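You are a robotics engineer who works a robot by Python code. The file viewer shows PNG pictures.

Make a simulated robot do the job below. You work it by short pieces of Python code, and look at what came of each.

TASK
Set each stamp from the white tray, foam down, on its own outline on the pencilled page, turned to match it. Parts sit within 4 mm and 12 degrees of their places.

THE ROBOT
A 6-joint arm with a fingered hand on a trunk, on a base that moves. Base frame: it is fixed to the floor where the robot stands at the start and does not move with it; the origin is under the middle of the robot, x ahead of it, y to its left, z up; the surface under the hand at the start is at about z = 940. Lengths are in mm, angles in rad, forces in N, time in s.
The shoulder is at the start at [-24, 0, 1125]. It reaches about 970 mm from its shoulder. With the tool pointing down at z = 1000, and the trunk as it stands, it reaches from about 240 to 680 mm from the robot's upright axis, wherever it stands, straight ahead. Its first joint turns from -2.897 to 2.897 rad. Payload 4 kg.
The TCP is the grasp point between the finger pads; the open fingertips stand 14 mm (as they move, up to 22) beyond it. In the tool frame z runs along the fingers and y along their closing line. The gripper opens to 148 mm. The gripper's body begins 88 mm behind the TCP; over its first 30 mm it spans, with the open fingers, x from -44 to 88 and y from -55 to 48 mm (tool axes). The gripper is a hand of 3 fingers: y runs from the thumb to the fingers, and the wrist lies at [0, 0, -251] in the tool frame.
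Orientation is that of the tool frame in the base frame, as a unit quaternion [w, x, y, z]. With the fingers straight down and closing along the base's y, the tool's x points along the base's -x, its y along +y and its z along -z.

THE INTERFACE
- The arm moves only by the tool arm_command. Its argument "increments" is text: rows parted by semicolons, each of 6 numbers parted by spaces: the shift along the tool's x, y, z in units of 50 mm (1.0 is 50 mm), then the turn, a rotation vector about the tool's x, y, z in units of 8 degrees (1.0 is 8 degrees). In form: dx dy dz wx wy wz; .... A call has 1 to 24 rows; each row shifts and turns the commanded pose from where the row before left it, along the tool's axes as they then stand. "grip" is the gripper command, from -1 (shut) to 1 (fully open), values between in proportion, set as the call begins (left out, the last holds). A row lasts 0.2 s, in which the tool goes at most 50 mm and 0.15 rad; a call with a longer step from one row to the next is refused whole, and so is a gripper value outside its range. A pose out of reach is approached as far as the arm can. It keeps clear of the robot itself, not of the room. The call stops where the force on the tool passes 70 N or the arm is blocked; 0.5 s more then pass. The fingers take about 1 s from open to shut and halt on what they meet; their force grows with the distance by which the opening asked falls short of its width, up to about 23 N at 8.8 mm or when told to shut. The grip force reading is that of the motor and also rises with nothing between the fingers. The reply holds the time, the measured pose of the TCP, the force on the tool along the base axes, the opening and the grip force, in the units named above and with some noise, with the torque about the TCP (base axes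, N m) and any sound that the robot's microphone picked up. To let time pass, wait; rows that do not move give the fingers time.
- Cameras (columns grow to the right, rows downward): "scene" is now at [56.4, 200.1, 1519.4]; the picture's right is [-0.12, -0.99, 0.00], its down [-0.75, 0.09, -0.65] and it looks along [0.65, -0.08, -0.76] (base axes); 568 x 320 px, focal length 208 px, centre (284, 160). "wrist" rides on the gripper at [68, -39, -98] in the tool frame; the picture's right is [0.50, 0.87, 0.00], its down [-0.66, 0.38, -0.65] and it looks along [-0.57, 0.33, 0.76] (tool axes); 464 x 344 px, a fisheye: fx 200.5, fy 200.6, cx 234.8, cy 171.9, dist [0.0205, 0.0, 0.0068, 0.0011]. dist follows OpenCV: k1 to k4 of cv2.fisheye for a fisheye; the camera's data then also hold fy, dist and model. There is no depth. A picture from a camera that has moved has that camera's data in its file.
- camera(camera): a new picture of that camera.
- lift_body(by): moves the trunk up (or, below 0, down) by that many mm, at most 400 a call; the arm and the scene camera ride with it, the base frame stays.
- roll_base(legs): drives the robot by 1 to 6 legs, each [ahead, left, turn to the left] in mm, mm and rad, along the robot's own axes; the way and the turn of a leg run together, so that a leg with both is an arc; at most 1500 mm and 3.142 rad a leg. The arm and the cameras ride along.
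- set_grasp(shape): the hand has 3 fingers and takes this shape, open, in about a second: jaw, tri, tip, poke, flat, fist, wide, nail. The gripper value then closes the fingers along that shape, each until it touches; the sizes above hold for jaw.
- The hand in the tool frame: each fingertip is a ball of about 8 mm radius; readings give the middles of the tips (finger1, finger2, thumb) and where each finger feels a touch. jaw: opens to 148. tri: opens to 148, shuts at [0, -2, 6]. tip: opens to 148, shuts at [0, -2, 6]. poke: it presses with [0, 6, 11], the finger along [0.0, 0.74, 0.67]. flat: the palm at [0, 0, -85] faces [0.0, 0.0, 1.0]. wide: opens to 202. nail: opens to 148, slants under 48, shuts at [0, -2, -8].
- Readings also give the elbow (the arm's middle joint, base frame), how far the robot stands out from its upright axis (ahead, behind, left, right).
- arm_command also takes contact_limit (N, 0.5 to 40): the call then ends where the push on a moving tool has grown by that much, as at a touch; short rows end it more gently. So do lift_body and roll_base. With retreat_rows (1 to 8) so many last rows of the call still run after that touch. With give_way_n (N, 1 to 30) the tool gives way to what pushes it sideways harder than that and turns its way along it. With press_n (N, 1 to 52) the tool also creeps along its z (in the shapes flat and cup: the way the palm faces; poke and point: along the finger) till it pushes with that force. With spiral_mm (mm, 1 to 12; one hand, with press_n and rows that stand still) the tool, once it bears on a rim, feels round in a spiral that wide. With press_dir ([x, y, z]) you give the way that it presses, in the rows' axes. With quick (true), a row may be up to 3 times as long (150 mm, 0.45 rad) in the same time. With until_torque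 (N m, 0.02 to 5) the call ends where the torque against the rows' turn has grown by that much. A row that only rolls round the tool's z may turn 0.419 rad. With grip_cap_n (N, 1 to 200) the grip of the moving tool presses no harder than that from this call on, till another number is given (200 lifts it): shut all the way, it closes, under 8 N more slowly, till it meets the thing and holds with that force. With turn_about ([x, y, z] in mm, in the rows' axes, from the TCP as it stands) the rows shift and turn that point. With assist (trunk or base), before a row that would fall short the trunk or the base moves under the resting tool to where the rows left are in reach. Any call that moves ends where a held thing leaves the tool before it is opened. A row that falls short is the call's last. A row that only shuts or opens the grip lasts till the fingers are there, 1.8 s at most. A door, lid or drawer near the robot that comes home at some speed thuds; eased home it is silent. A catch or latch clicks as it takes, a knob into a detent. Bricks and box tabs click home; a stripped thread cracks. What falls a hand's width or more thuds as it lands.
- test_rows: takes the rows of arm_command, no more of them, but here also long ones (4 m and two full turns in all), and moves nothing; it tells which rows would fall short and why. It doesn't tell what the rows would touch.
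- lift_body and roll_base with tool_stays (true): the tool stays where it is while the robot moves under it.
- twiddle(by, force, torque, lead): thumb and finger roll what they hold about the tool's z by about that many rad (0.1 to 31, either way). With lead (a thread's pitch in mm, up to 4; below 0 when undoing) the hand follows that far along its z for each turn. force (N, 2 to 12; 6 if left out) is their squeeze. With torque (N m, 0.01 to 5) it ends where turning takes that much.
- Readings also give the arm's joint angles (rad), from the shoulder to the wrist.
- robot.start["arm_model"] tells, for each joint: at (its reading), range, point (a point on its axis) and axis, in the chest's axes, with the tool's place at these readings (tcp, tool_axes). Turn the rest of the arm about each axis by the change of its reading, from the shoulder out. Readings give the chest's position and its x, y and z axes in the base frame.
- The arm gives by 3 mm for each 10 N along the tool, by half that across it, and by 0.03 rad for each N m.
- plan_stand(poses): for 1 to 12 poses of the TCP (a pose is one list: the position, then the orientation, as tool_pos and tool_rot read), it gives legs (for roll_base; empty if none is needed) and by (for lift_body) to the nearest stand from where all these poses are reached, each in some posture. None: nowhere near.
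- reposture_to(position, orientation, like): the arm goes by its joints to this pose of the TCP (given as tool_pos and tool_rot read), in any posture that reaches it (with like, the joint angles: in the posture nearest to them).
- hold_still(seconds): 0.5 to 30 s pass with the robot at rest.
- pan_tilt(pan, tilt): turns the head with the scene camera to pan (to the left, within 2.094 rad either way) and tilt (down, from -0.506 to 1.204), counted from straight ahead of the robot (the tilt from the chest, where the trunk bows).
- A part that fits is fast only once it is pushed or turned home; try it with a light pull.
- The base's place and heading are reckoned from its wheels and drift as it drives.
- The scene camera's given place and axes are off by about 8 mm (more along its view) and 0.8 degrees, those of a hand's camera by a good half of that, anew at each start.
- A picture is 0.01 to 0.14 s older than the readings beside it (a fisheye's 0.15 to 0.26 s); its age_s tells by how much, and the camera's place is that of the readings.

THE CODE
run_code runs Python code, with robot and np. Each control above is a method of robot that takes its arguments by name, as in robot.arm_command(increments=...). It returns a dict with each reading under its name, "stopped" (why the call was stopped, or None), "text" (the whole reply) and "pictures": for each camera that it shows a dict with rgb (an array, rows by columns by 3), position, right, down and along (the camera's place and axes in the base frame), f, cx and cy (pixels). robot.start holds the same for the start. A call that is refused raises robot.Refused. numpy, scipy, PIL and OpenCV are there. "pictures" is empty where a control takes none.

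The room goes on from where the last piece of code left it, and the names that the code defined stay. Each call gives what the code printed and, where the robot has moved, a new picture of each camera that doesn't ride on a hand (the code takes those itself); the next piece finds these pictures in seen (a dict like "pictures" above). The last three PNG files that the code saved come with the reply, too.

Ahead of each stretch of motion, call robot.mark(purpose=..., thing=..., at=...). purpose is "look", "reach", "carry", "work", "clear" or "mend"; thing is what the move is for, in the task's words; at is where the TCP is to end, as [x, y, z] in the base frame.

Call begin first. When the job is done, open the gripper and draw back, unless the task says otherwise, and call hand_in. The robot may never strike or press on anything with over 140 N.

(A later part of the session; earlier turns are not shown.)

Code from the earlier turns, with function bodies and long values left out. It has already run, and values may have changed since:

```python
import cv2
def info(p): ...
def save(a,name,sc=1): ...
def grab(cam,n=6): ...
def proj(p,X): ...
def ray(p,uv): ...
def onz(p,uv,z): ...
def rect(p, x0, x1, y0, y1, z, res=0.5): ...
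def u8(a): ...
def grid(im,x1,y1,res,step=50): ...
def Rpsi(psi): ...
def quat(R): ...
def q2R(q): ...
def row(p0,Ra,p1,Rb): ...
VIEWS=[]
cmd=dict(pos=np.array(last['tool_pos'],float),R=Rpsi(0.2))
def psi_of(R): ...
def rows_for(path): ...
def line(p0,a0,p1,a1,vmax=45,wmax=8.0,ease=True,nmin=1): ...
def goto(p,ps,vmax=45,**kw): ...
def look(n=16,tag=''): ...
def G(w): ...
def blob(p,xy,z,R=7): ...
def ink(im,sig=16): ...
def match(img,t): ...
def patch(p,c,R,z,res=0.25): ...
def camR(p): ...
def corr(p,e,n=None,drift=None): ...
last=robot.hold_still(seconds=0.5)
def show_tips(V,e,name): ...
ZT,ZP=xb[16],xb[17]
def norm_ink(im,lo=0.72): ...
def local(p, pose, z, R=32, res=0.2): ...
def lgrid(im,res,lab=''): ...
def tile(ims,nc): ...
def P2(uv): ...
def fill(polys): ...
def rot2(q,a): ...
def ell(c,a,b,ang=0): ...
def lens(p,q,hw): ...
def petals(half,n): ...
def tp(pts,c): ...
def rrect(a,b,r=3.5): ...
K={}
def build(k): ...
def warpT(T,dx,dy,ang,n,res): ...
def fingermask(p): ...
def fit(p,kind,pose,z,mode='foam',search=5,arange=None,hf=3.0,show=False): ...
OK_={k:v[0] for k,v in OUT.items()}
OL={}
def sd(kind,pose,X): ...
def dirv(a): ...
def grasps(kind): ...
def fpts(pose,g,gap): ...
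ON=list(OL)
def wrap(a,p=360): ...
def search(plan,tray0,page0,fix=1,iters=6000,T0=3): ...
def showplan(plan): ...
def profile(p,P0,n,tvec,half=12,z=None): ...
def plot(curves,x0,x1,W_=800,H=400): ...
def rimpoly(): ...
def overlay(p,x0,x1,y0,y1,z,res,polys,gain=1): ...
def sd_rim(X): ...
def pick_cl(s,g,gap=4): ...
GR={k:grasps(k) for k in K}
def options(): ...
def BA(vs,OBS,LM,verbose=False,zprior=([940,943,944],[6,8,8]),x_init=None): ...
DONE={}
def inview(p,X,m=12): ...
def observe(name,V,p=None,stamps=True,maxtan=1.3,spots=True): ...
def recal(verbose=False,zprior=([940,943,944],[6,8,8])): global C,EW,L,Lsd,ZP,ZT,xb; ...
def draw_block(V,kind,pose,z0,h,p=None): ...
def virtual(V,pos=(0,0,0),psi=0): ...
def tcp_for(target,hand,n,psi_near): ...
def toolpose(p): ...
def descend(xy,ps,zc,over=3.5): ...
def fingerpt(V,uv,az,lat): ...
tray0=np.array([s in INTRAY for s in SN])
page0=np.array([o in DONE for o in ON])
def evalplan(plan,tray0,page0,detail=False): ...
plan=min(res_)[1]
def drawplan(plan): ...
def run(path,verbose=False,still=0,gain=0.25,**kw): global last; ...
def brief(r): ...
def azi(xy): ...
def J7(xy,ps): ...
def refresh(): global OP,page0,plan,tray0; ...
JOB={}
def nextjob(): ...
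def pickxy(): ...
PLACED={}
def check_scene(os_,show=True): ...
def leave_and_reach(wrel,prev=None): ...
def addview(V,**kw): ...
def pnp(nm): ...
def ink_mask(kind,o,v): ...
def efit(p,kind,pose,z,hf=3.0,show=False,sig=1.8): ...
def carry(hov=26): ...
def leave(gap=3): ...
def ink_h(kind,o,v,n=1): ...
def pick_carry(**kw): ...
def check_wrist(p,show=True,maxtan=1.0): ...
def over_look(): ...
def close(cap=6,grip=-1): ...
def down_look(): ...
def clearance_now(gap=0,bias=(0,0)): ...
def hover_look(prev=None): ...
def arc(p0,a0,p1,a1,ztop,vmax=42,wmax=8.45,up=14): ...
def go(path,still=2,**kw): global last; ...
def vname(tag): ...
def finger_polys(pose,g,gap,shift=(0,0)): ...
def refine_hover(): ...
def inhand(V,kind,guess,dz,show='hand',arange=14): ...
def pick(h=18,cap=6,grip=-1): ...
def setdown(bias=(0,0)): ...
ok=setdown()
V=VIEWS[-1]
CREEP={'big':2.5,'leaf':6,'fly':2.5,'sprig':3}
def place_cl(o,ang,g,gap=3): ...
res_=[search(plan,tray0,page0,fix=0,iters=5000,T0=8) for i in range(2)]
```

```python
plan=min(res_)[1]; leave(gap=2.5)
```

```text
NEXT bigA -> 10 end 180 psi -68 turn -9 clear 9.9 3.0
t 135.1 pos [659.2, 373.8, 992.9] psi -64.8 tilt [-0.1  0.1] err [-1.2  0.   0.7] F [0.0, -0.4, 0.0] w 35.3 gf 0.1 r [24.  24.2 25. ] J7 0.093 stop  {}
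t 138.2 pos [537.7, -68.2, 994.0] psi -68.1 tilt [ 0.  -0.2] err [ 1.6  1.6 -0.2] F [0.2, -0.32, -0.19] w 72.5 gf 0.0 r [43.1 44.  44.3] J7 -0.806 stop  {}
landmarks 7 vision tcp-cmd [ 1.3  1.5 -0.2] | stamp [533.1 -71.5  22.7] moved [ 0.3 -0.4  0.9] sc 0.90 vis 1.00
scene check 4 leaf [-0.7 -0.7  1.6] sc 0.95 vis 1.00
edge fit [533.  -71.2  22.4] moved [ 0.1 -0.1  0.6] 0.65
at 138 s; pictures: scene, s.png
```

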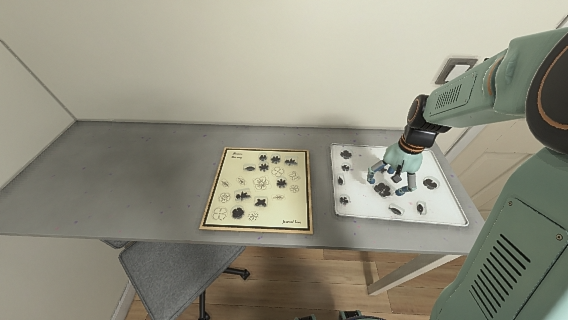

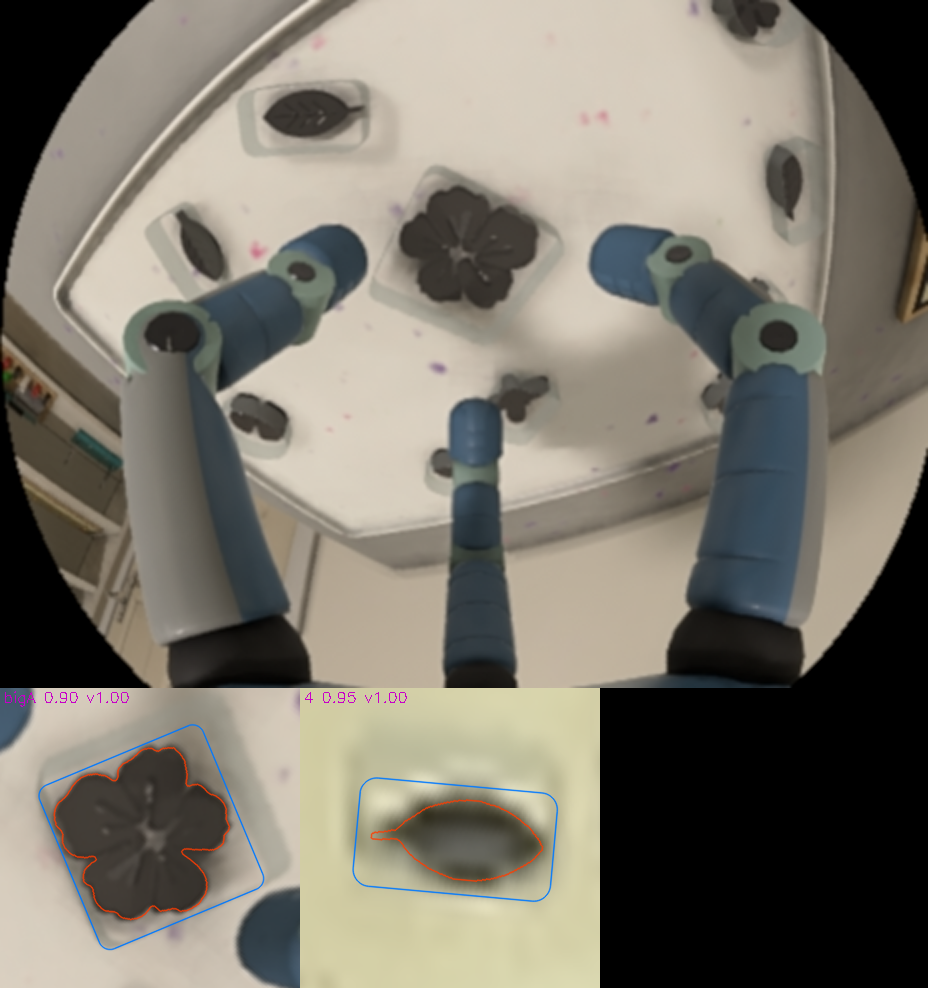

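```python
pick_carry(); clearance_now(0); clearance_now(2)
```

```text
t 140.0 pos [536.0, -69.7, 963.8] psi -67.7 tilt [ 0.1 -0.2] err [-0.1  0.3  1.5] F [-0.1, 1.1, 0.9] w 72.5 gf 0.1 r [43.1 44.  44.3] J7 -0.826 stop  {}
t 141.3 pos [535.9, -69.6, 963.9] psi -67.7 tilt [-0.  -0.3] err [-0.2  0.4  1.6] F [-0.15, -0.01, 0.1] w 58.4 gf 6.4 r [37.4 36.5 37.7] J7 -0.826 stop  {'touch': [[26.6, 17.7, 5.2], [-26.7, 18.2, 5.9], [-0.1, -31.2, 6.3]]}
landmarks 5 dz 19.4 in hand [ 1.3 -3.8 89.4] expected [-0.9 -2.7 90. ] sc 0.62 vis 0.99
t 144.4 pos [598.0, 320.7, 995.3] psi -77.1 tilt [-0.2 -0.3] err [-0.3 -0.6 -0.4] F [0.28, 0.43, -0.44] w 59.7 gf 6.5 r [37.4 36.5 36. ] J7 0.291 stop  {'touch': [[27.0, 19.4, 5.7], [-27.1, 19.0, 7.3], [-0.5, -29.9, 5.9]]}
landmarks 2 vision tcp-cmd [ 0.2 -2.   0.3] psi 0.1 | hand [ 0.9 -3.5 89.1] change [ 0.1  0.5 -0.3] sc 0.58 | outline [0.  0.1 0.1] sc 0.32
  wrist check 16 fly [-2.1 -0.4  1.4] sc 0.56 tan 0.39
  wrist check 5 daisy [ 0.1 -0.6 -0.1] sc 0.41 tan 0.97
finger clearance, gap 0 ['27.8 to 4', '10.4 to 5', '11.3 to 16']
finger clearance, gap 2 ['26.9 to 4', '9.4 to 5', '5.7 to 16']
at 144 s; pictures: scene, x.png, s.png
```

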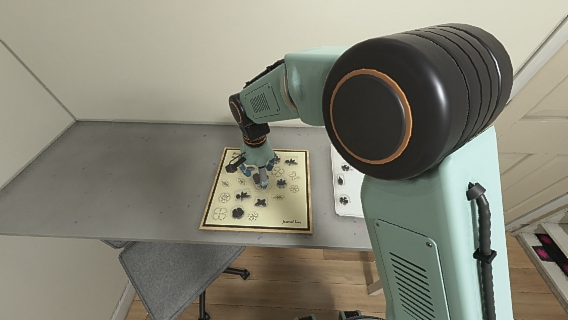

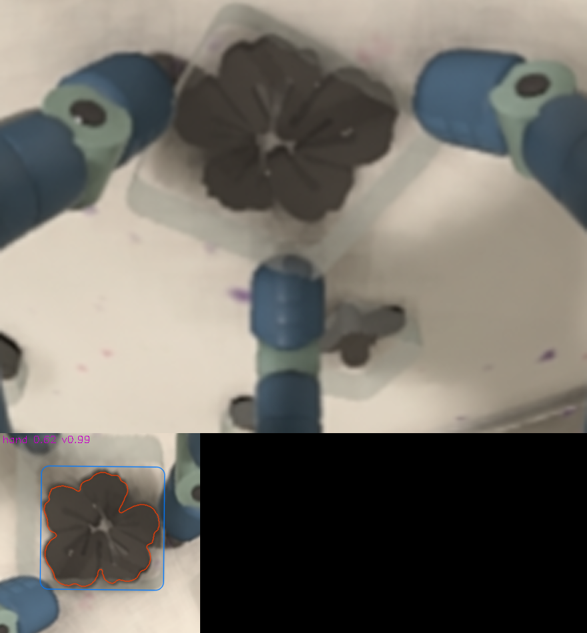

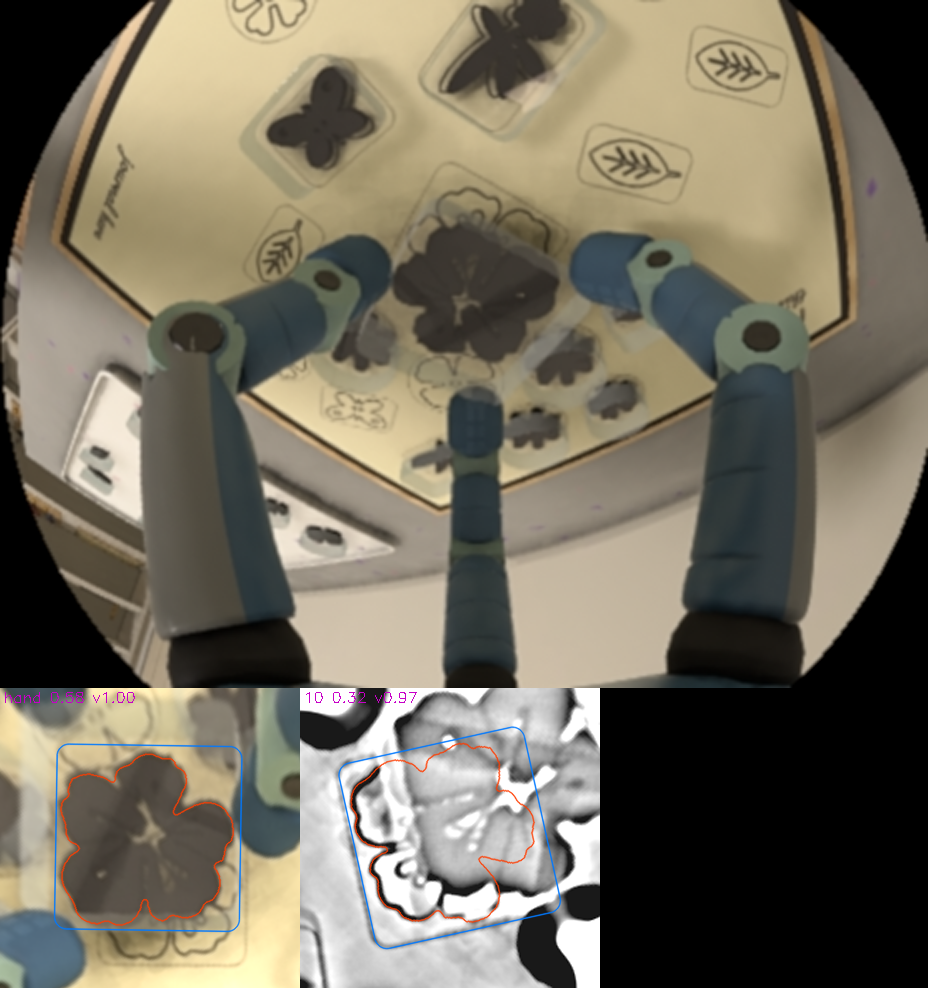

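```python
p=pnp(JOB['nm']); f=efit(p,'sprig',OL[14]+PLACED[14],ZP); print('14:',f['pose']-OL[14],f['sc'])
JOB['hand2']=np.array([0.5,-3.4,89.3])
if setdown(): leave(gap=2.5)
```

```text
14: [2.4334 1.831  0.094 ] 0.44804587960243225
t 146.5 pos [598.5, 321.7, 970.4] psi -77.1 tilt [-0.2 -0.1] err [0.8 0.4 5.3] F [0.2, 0.3, 1.0] w 59.8 gf 6.0 r [37.4 36.5 36. ] J7 0.291 stop stopped in row 8: the force on the tool  {'touch': [[27.2, 18.9, 5.6], [-27.4, 19.5, 5.5], [0.0, -30.5, 4.4]]}
landmarks 2 contact z-expected 0.1 | error by foam [ 0.7 -0.8  0. ] sc 0.56 by tcp [ 0.3 -0.3 -0. ]
NEXT leafC -> 9 end 0 psi 6 turn -120 clear 4.8 8.4
t 148.2 pos [595.8, 320.8, 996.3] psi -77.1 tilt [-0.2 -0.1] err [-1.9 -0.5  1.9] F [0.2, 0.8, -0.5] w 69.4 gf 0.1 r [42.8 42.9 41.3] J7 0.29 stop  {}
t 151.5 pos [450.1, -150.0, 995.2] psi 6.3 tilt [-0.1 -0. ] err [0.3 0.8 1. ] F [-0.1, -0.5, -0.2] w 36.7 gf 0.0 r [26.3 26.5 26.3] J7 -2.433 stop  {}
landmarks 1 vision tcp-cmd [-0.2 -1.3  1.3] | stamp [ 454.7 -152.5  156.8] moved [-0.9  0.8  0.6] sc 0.82 vis 0.89
scene check 10 big [ 0.1 -0.   0.1] sc 0.93 vis 1.00
edge fit [ 455.6 -153.3  156.4] moved [-0.   0.   0.2] 0.68
at 151 s; pictures: scene, w.png, s.png
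```

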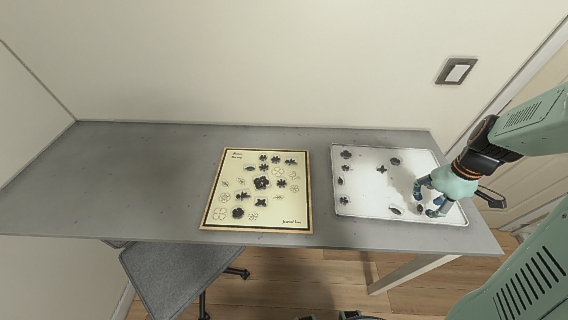

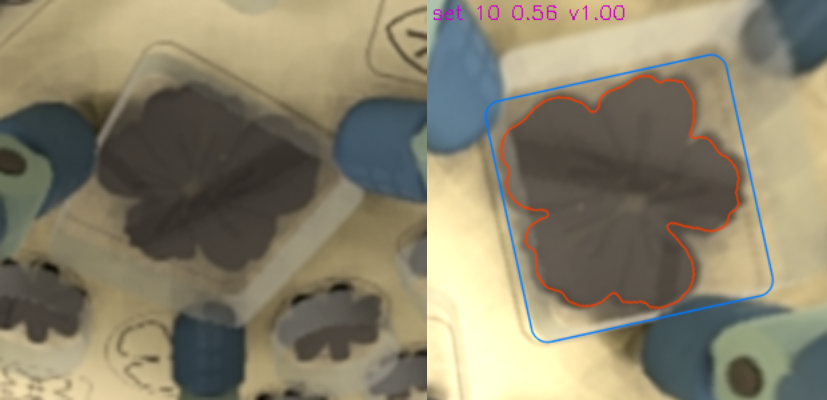

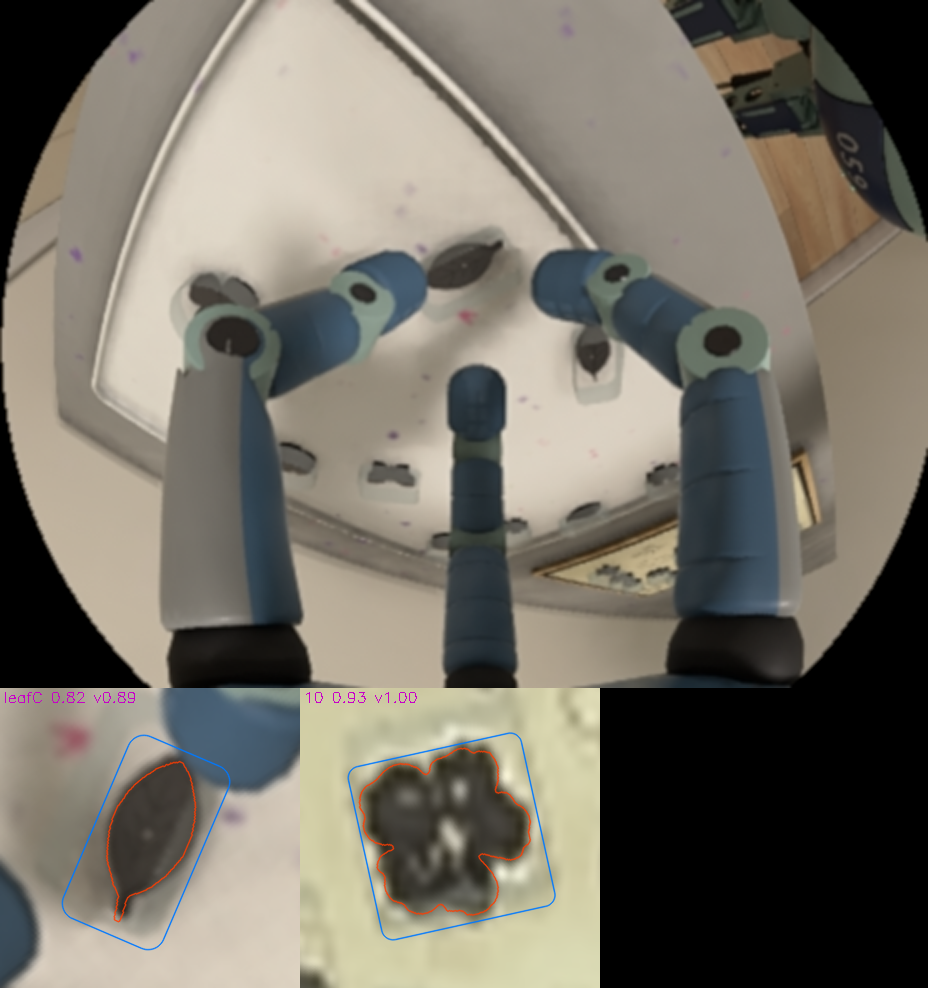

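```python
f=JOB['f']; x,y=f['pose'][:2]
a=overlay(JOB['p'],x-55,x+45,y-50,y+50,ZT+9,0.15,[(rimpoly(),(255,0,0)),(rot2(K['leaf']['poly'],f['pose'][2])+f['pose'][:2],(0,100,255))]+finger_polys(f['pose'],JOB['g'],4),1.2)
p=pnp(vname('over 10')); im=cv2.resize(u8(local(p,OL[14],ZP,32,0.1)*1.4),(667,667))
for q in K['sprig']['cont']+[K['sprig']['poly']]: cv2.polylines(im,[np.round(np.stack([333-q[:,1]*667/64,333-q[:,0]*667/64],1)*16).astype(np.int32)],True,(255,0,0),1,cv2.LINE_AA,4)
save(np.hstack([a,im]),'s.png')
```

```text
at 151 s; pictures: s.png
```

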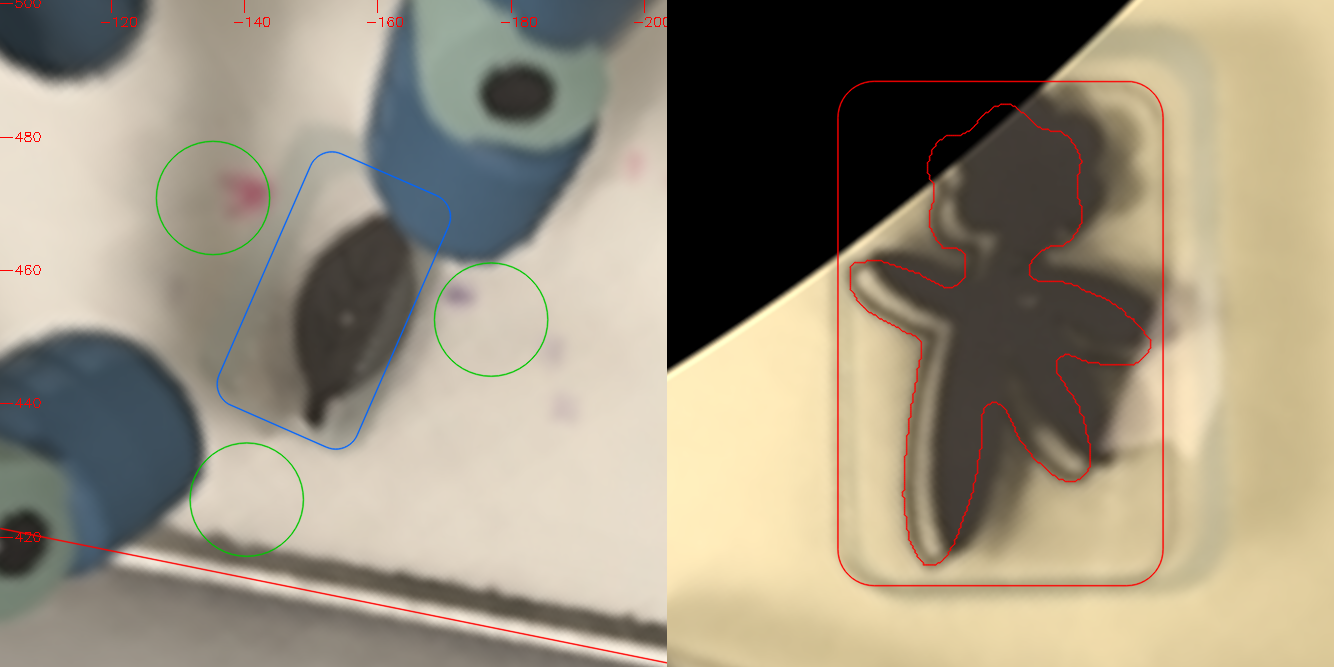

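```python
JOB['shift']=-1.5*dirv(156.4); JOB['cl']=2.5
def touch_pose():
    # block pose in the hand from the three touch points, for a grip on one end and both sides
    T=np.array(last['touch'],float)[:,:2]*[-1,1]; kd=JOB['kind']; g=JOB['g']; a=JOB['hand'][2]+g['phi']
    i=int(np.argmin(np.abs(wrap(np.array([150,30,270])-a)))); j,k=[t for t in range(3) if t!=i]; h=K[kd]['blk'][(g['phi']//90)%2]
    e=dirv(a); n=dirv(a+90); return e*(T[i]@e-h)+n*((T[j]+T[k])@n/2)
pick_carry(h=18.3); print('by touch',touch_pose().round(1)); clearance_now(0); clearance_now(2)
```

```text
t 153.2 pos [451.1, -153.5, 961.4] psi 6.2 tilt [-0.1 -0. ] err [-0.1 -2.1 -0.8] F [0.6, -1.0, -0.9] w 36.7 gf 0.0 r [26.3 26.5 26.3] J7 -2.44 stop  {}
t 154.5 pos [451.1, -153.5, 961.6] psi 6.2 tilt [-0.1 -0. ] err [-0.1 -2.1 -0.6] F [0.0, -0.08, -0.01] w 23.4 gf 5.8 r [18.5 19.9 19.2] J7 -2.44 stop  {'touch': [[10.6, 6.4, 6.2], [-13.7, 5.8, 5.9], [-3.8, -13.6, 5.9]]}
landmarks 0 dz 18.3 in hand [  7.9  -2.1 149.9] expected [  4.8  -0.1 150. ] sc 0.58 vis 0.62
t 158.7 pos [615.8, 392.5, 993.2] psi -113.1 tilt [-0.   0.3] err [-0.3 -0.2 -1.3] F [0.19, 0.59, -0.18] w 23.9 gf 6.4 r [18.8 20.4 18.5] J7 1.009 stop  {'touch': [[11.0, 5.5, 6.2], [-14.1, 5.4, 5.3], [-3.8, -14.2, 4.9]]}
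landmarks 5 vision tcp-cmd [ 1.1 -0.8 -0.5] psi 0.3 | hand [  8.3  -2.8 149.9] change [ 0.8 -0.3  0.8] sc 0.64 | outline [0.3 0.1 1.2] sc 0.69
by touch [ 7.6 -3.6]
finger clearance, gap 0 ['20.2 to 4', '8.6 to 10', '19.9 to 14']
finger clearance, gap 2 ['21.2 to 4', '5.1 to 10', '15.0 to 14']
at 159 s; pictures: scene, x.png, s.png
```

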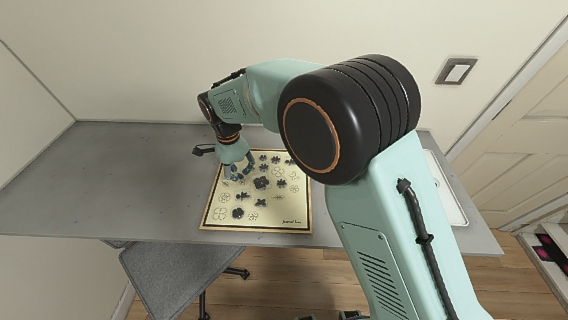

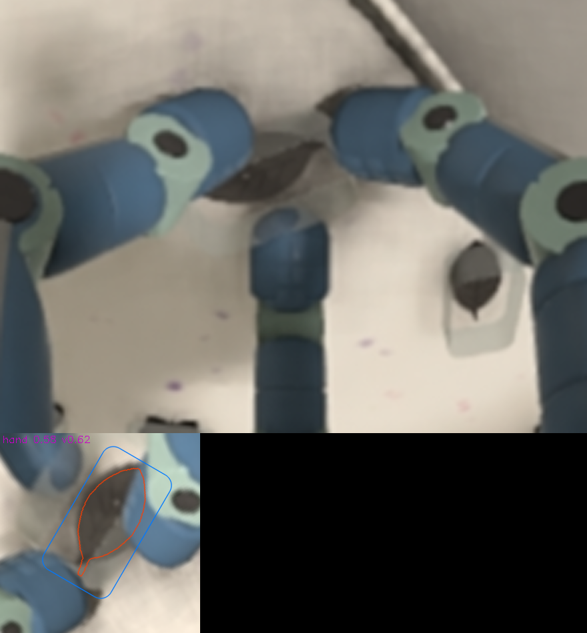

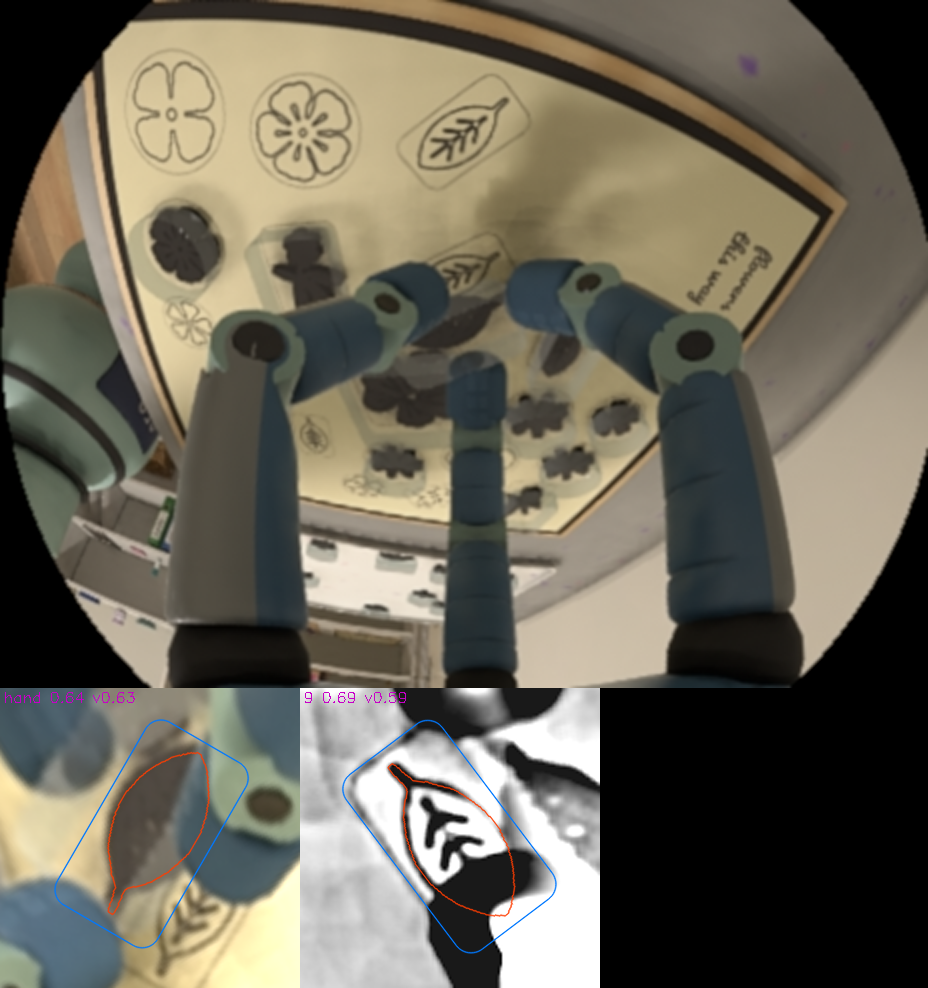

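```python
JOB['hand2']=np.array([8.0,-3.2,149.9])
ok=setdown()
GR['leaf']=GR['leaf'][:4]+[dict(phi=265.5,c=dirv(265.5)*8,r=31.9,type='wide')]
refresh(); showplan(plan)
if ok: leave(gap=2)
```

```text
t 160.9 pos [616.8, 391.1, 968.5] psi -114.1 tilt [-0.1  0.1] err [ 0.  -1.9  4.2] F [0.3, 0.1, 1.5] w 23.6 gf 6.3 r [18.9 19.9 17.9] J7 1.026 stop stopped in row 9: the force on the tool  {'touch': [[10.9, 5.1, 6.1], [-15.7, 5.7, 6.2], [-2.4, -13.5, 5.0]]}
landmarks 3 contact z-expected -0.2 | error by foam [-0.2 -2.1 -0.8] sc 0.56 by tcp [-0.3 -1.5  0.1]
leafA 8 wide 265.5 turn 52 pick 6.3 place 1.1
roseA 13 o 42 turn 49 pick 11.4 place 6.5
cloverA 17 o 27 turn 52 pick 10.0 place 6.6
smallC 12 o 102 turn -10 pick 6.8 place 7.9
smallB 19 o 27 turn 9 pick 23.6 place 5.4
flyA 7 end 270 turn -92 pick 83.3 place -0.2
cloverB 6 o 30 turn 26 pick 12.6 place -1.5
leafB 15 end 180 turn 39 pick 7.2 place 2.0
NEXT leafA -> 8 wide 265.5 psi -131 turn 52 clear 6.3 1.1
t 162.6 pos [618.0, 392.6, 992.6] psi -114.1 tilt [ 0.  -0.3] err [ 1.2 -0.4  0.1] F [0.7, 0.3, -0.9] w 33.3 gf 0.1 r [24.5 24.3 24.7] J7 1.033 stop  {}
t 165.3 pos [580.9, 47.3, 993.4] psi -131.2 tilt [0.1 0. ] err [-0.4 -3.  -0.8] F [-0.04, 0.09, 0.34] w 56.4 gf 0.0 r [36.3 36.  35.8] J7 0.613 stop  {}
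landmarks 5 vision tcp-cmd [ 0.6 -1.9  0.2] | stamp [582.9  58.3  -5.2] moved [0.1 0.1 1.4] sc 0.87 vis 1.00
scene check 9 leaf [-0.  -0.7 -3.9] sc 0.96 vis 1.00
edge fit [582.6  57.9  -5.8] moved [-0.2 -0.3  0.8] 0.68
at 165 s; pictures: scene, w.png, s.png
```

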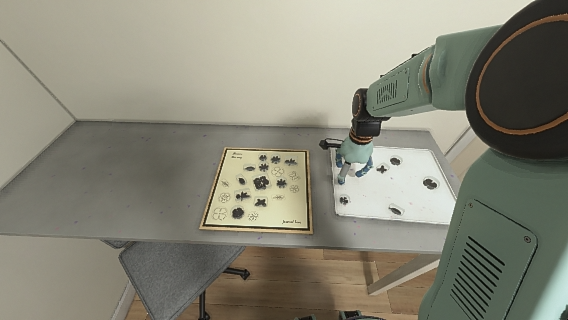

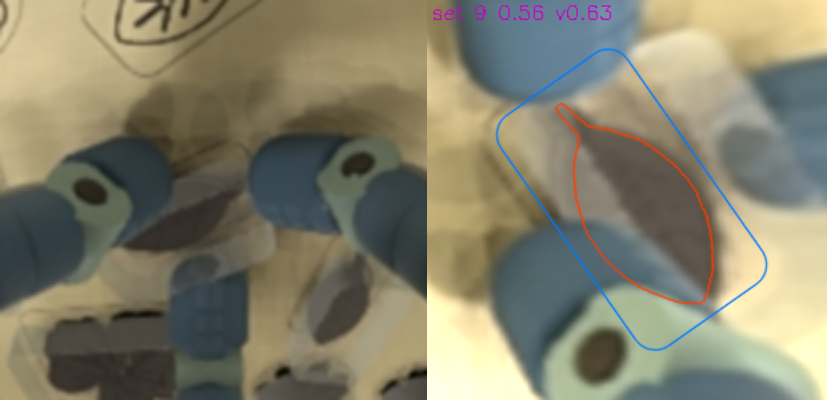

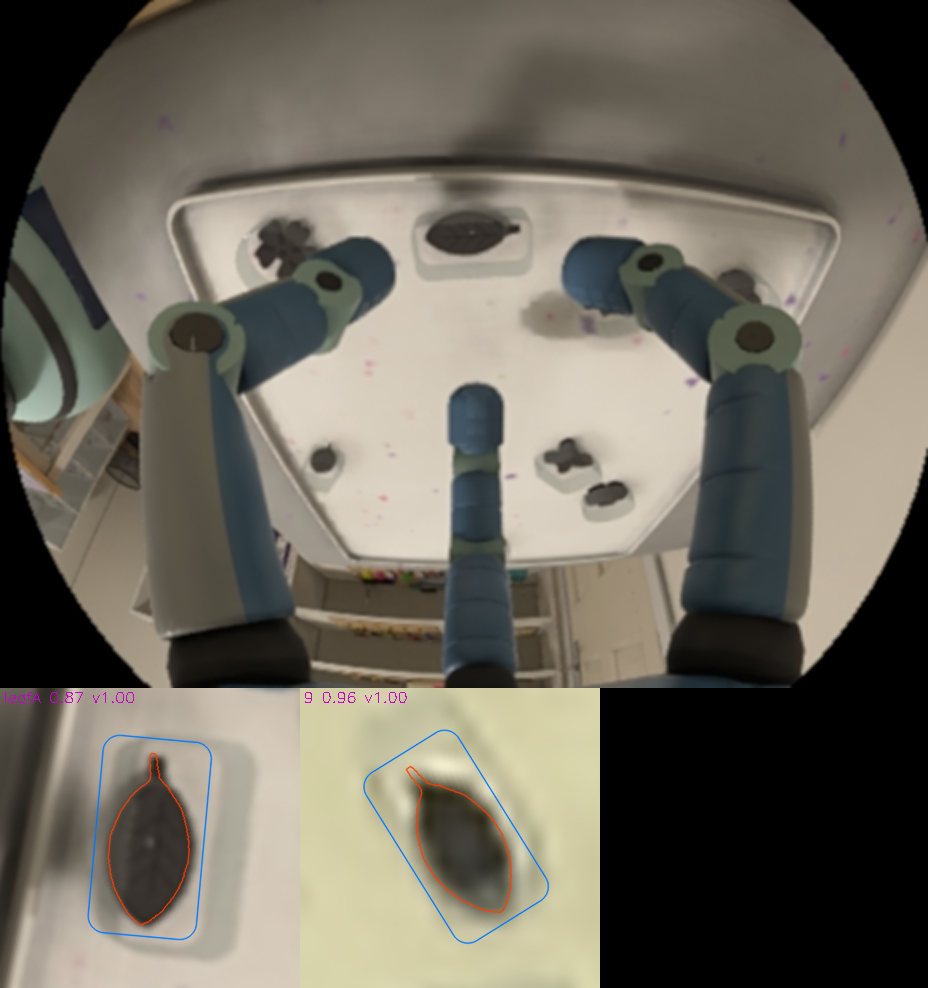

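```python
JOB['cl']=2.5; JOB['shift']=np.array([0,-0.3]); print(pick(h=18))
```

```text
t 167.1 pos [581.6, 49.6, 963.3] psi -130.2 tilt [ 0.  -0.1] err [ 0.4 -0.2  1. ] F [0.3, -0.2, 0.2] w 56.4 gf 0.0 r [36.3 36.  35.8] J7 0.6 stop  {}
t 168.4 pos [581.6, 49.5, 963.3] psi -130.2 tilt [ 0.  -0.1] err [ 0.4 -0.3  1. ] F [0.09, 0.0, -0.16] w 42.7 gf 0.1 r [33.1 19.7 31.7] J7 0.6 stop  {}
landmarks 3 dz 18.9 in hand [ -6.2  -2.9 124.9] expected [ -7.   -4.9 124.5] sc 0.66 vis 1.00
True
at 168 s; pictures: scene, s.png
```

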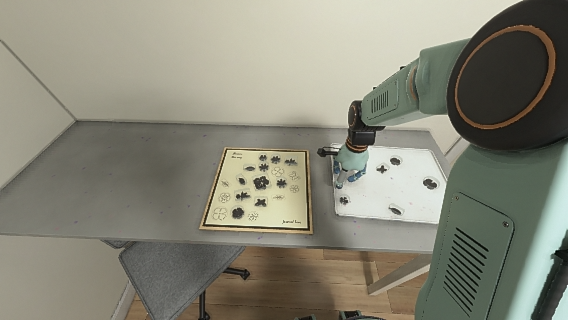

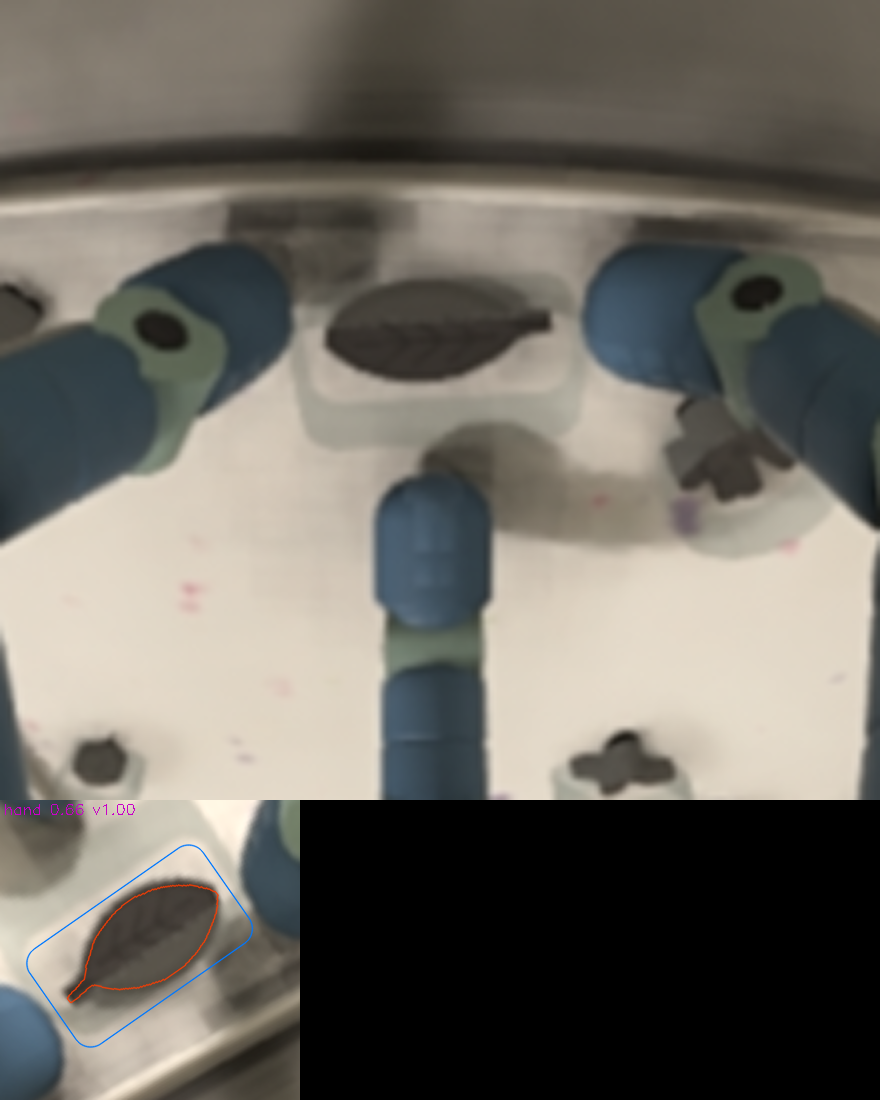

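```python
last=robot.hold_still(seconds=1.0); brief(last)
V=look(tag='gripped leafA'); f=inhand(V,'leaf',JOB['hand'],JOB['dz']-0.7); print(f['pose'],f['sc'],f['vis'])
save(np.vstack([cv2.resize(u8(V['rgb'][60:260,130:350]*1.15),(880,800),interpolation=cv2.INTER_CUBIC),np.hstack([f['im'],np.zeros((300,580,3),np.uint8)])]),'s.png')
```

```text
t 169.4 pos [581.6, 49.6, 963.3] psi -130.2 tilt [ 0.  -0.1] err [ 0.4 -0.2  1. ] F [-0.13, 0.06, 0.0] w 36.5 gf 3.5 r [30.5  6.2 31.7] J7 0.6 stop  {'touch': [[22.8, 10.0, 6.0], [-0.5, -1.3, 6.7], [1.9, -25.9, 5.0]]}
[ -8.6359  -4.2311 129.2642] 0.6299915909767151 1.0
at 169 s; pictures: scene, s.png
```

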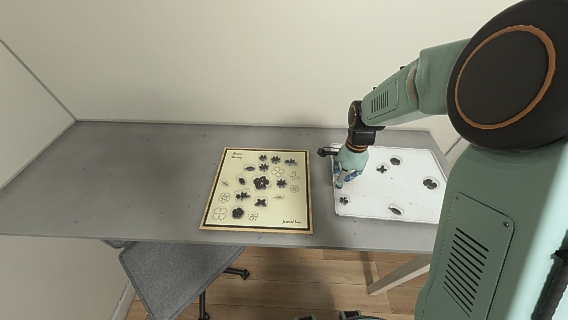

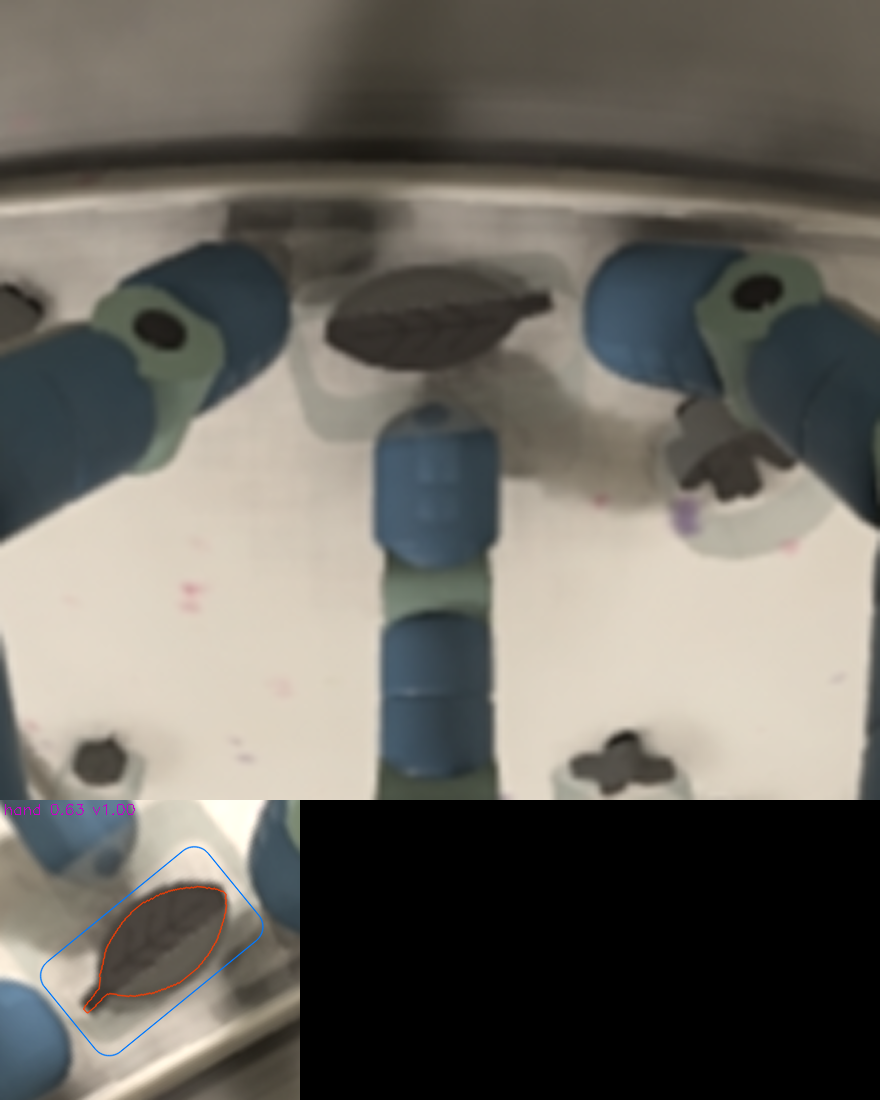

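```python
JOB['dz']-=0.7; JOB['hand']=f['pose']
carry(); clearance_now(0); clearance_now(1.5); clearance_now(3)
```

```text
t 172.5 pos [610.6, 433.2, 996.4] psi -83.8 tilt [-0.1  0.1] err [-0.8  1.2  1.2] F [-0.21, -0.03, -0.19] w 35.0 gf 4.3 r [30.5  6.  31. ] J7 0.565 stop  {'touch': [[22.4, 11.6, 6.6], [-1.2, -0.8, 6.1], [1.4, -25.9, 5.1]]}
landmarks 4 vision tcp-cmd [-0.7 -1.2  1.4] psi 0.1 | hand [ -9.1  -4.6 134.3] change [-0.4 -0.4  5. ] sc 0.63 | outline [ 0.3 -0.2 -1.1] sc 0.60
  wrist check 18 rose [-0.  -0.7  0.9] sc 0.52 tan 0.89
finger clearance, gap 0 ['43.6 to 9', '7.3 to 9', '17.4 to 14']
finger clearance, gap 1.5 ['46.3 to 9', '-7.1 to 9', '16.4 to 14']
finger clearance, gap 3 ['47.7 to 9', '-7.1 to 9', '15.8 to 14']
at 173 s; pictures: scene, s.png
```

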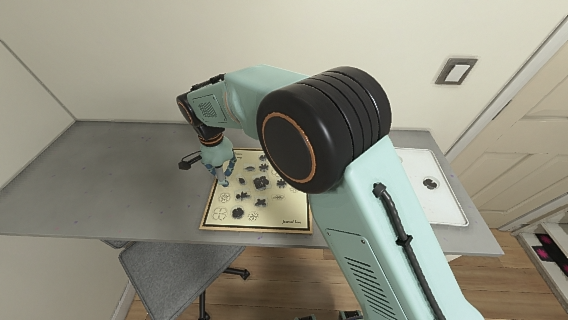

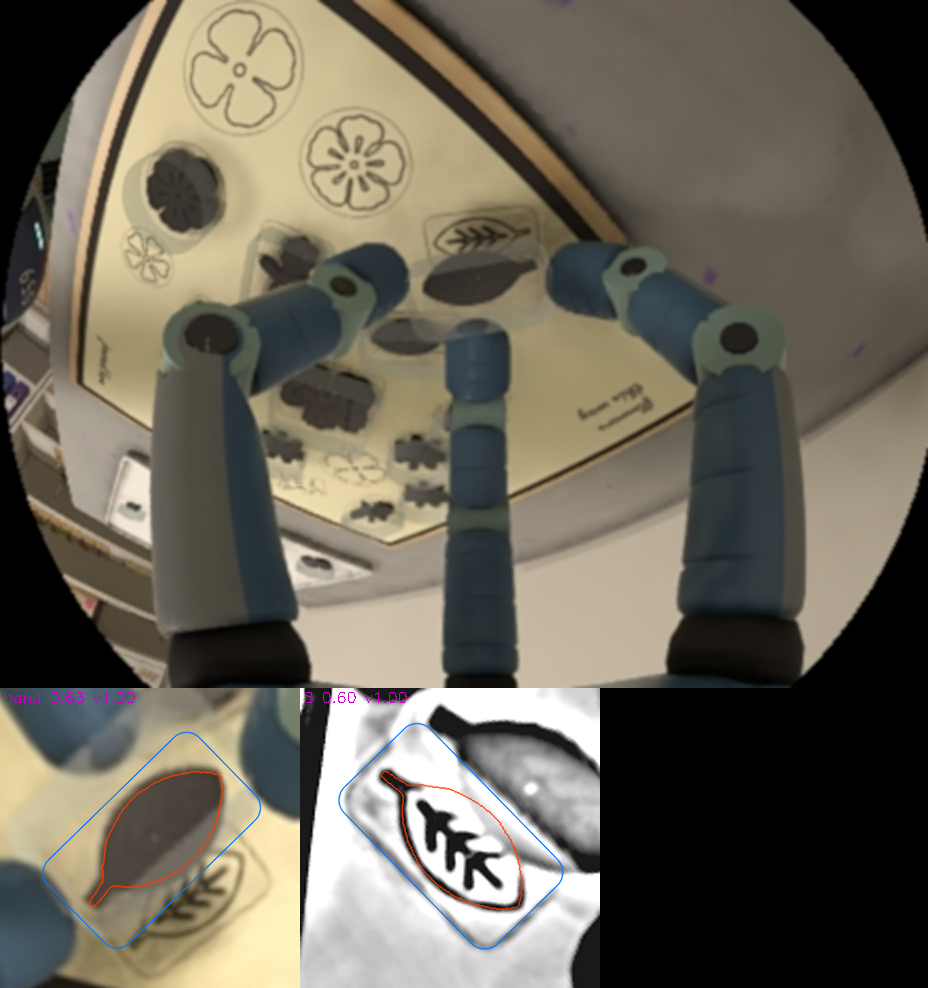

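```python
SPOT=np.array([620.5,440.5,OL[8][2]]); print(OL[8],OL[9])
xy,ps=tcp_for(SPOT,JOB['hand2'],1,cmd['psi'])
rr=np.arange(6,50,2.); X=xy+rr[:,None]*dirv(ps+30); print('inner finger path to leaf 9',sd('leaf',OL[9]+PLACED[9],X).min().round(1))
g0=GR['leaf'][0]; X,r_=fpts(SPOT,g0,4); print('regrip room',(sd('leaf',OL[9]+PLACED[9],X)-r_).min().round(1),'final room',place_cl(8,OL[8][2],g0)[[ON.index(o) for o in DONE]].min().round(1))
robot.mark(purpose='mend',thing='leaf stamp, turned in the fingers, set down to be gripped anew',at=[float(xy[0]),float(xy[1]),float(ZP+JOB['dz'])])
r=run(descend(xy,ps,ZP+JOB['dz']-1,over=4.5),contact_limit=2.0,gain=0)
V=look(tag='down spot'); nm,n=addview(V,maxtan=1.8); p=pnp(nm); act,Ra=toolpose(p)
f=efit(p,'leaf',SPOT,ZP,show='spot'); print(n,act,f['pose'],f['sc'],'z-exp',act[2]-ZP-JOB['dz'])
X=act[:2]+rr[:,None]*dirv(psi_of(Ra)+30); print('inner finger path',sd('leaf',OL[9]+PLACED[9],X).min().round(1))
save(np.hstack([cv2.resize(u8(V['rgb'][80:230,160:320]*1.3),(640,600),interpolation=cv2.INTER_CUBIC),cv2.resize(f['im'],(600,600))]),'w.png')
```

```text
[606.3227 440.1324  45.3652] [610.8727 386.7782  35.8701]
inner finger path to leaf 9 15.1
regrip room 4.4 final room 6.7
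t 174.8 pos [625.6, 430.7, 969.4] psi -89.0 tilt [ 0.1 -0.2] err [ 0.4 -0.8  5.2] F [-0.4, 0.7, 1.7] w 35.8 gf 5.2 r [30.5  6.  30.7] J7 0.641 stop stopped in row 8: the force on the tool  {'touch': [[23.1, 11.5, 5.6], [-0.9, -1.4, 5.4], [2.7, -25.3, 4.7]]}
2 [626.4731 430.6748 969.9679] [622.305  438.946   45.3691] 0.4689989387989044 z-exp 0.7923475924674896
inner finger path 15.6
at 175 s; pictures: scene, w.png
```

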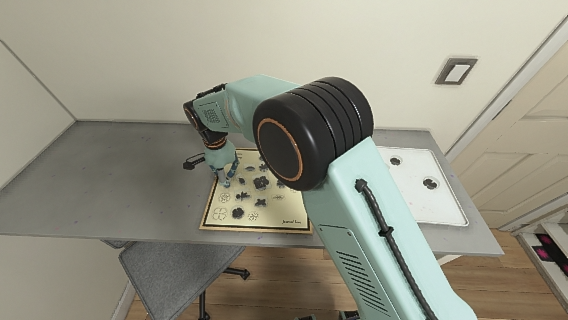

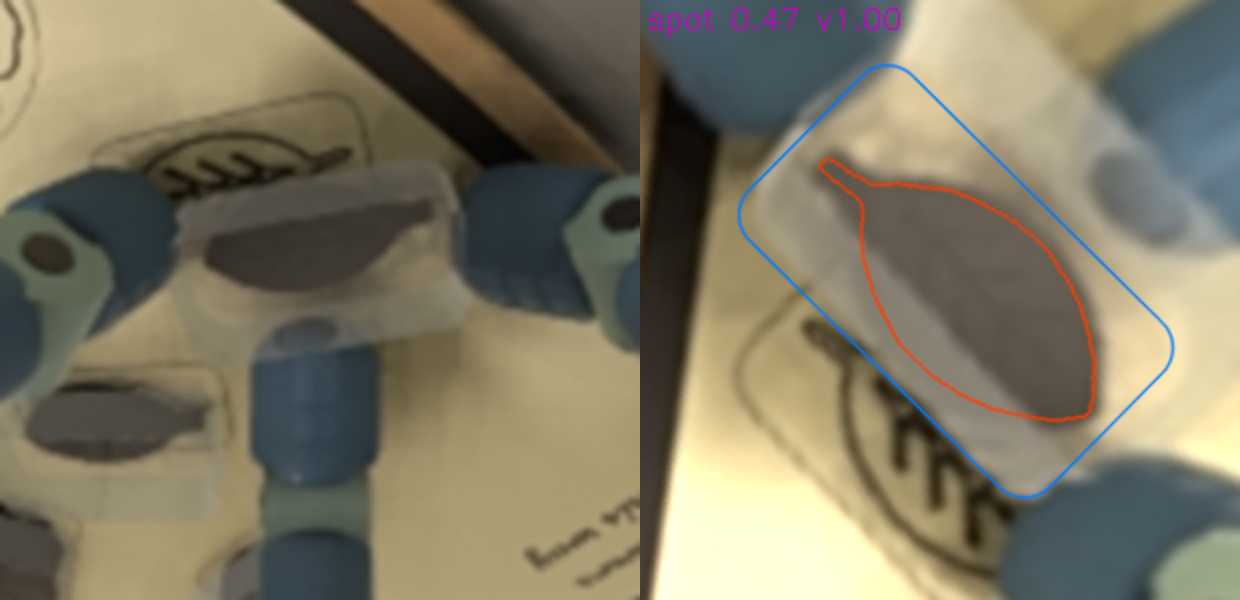

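```python
SPOT=np.array([622.0,439.3,45.4])
p0=cmd['pos'].copy(); a0=cmd['psi']; xy=SPOT[:2]+rot2(g0['c'],SPOT[2]); ps=SPOT[2]-150
robot.mark(purpose='mend',thing='leaf stamp, to grip it anew by end and sides',at=[float(xy[0]),float(xy[1]),float(ZP+18)])
run([(p0,a0),(p0+[0,0,7],a0),(p0+[0,0,22],a0)],grip=G(54),gain=0)
go(line(cmd['pos'],a0,[*xy,ZP+42],ps),grip=G(36.6))
V=look(tag='hover spot'); nm,n=addview(V,maxtan=1.6); p=pnp(nm); act,Ra=toolpose(p)
f=efit(p,'leaf',SPOT,ZP,show='spot'); print(n,act-cmd['pos'],f['pose'],f['sc'],f['vis']); ims=check_wrist(p); f9=efit(p,'leaf',OL[9],ZP,show='9'); print('9',f9['pose']-OL[9],f9['sc'],f9['vis'])
save(np.vstack([cv2.resize(u8(V['rgb']*1.2),(928,688),interpolation=cv2.INTER_CUBIC),np.hstack([f['im'],f9['im'],np.zeros((300,328,3),np.uint8)])]),'s.png')
```

```text
t 176.4 pos [624.9, 430.1, 991.7] psi -89.0 tilt [ 0.2 -0.2] err [-0.3 -1.4  0.3] F [0.6, -0.3, -0.5] w 54.5 gf 0.2 r [36.4 34.1 35.1] J7 0.639 stop  {}
t 177.6 pos [628.1, 442.7, 992.5] psi -104.5 tilt [ 0.2 -0.1] err [ 1.7 -1.1 -0.5] F [0.1, -0.1, -0.17] w 36.6 gf 0.1 r [25.6 24.1 26.2] J7 0.923 stop  {}
2 [ 0.4786 -1.2734 -0.9641] [620.5217 439.8084  44.2236] 0.5773367285728455 0.8598286530223703
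  wrist check 9 leaf [-0.9 -1.7 -0.1] sc 0.57 tan 0.98
9 [-0.8568 -1.6736 -0.1915] 0.5653465986251831 1.0
at 178 s; pictures: scene, s.png
```

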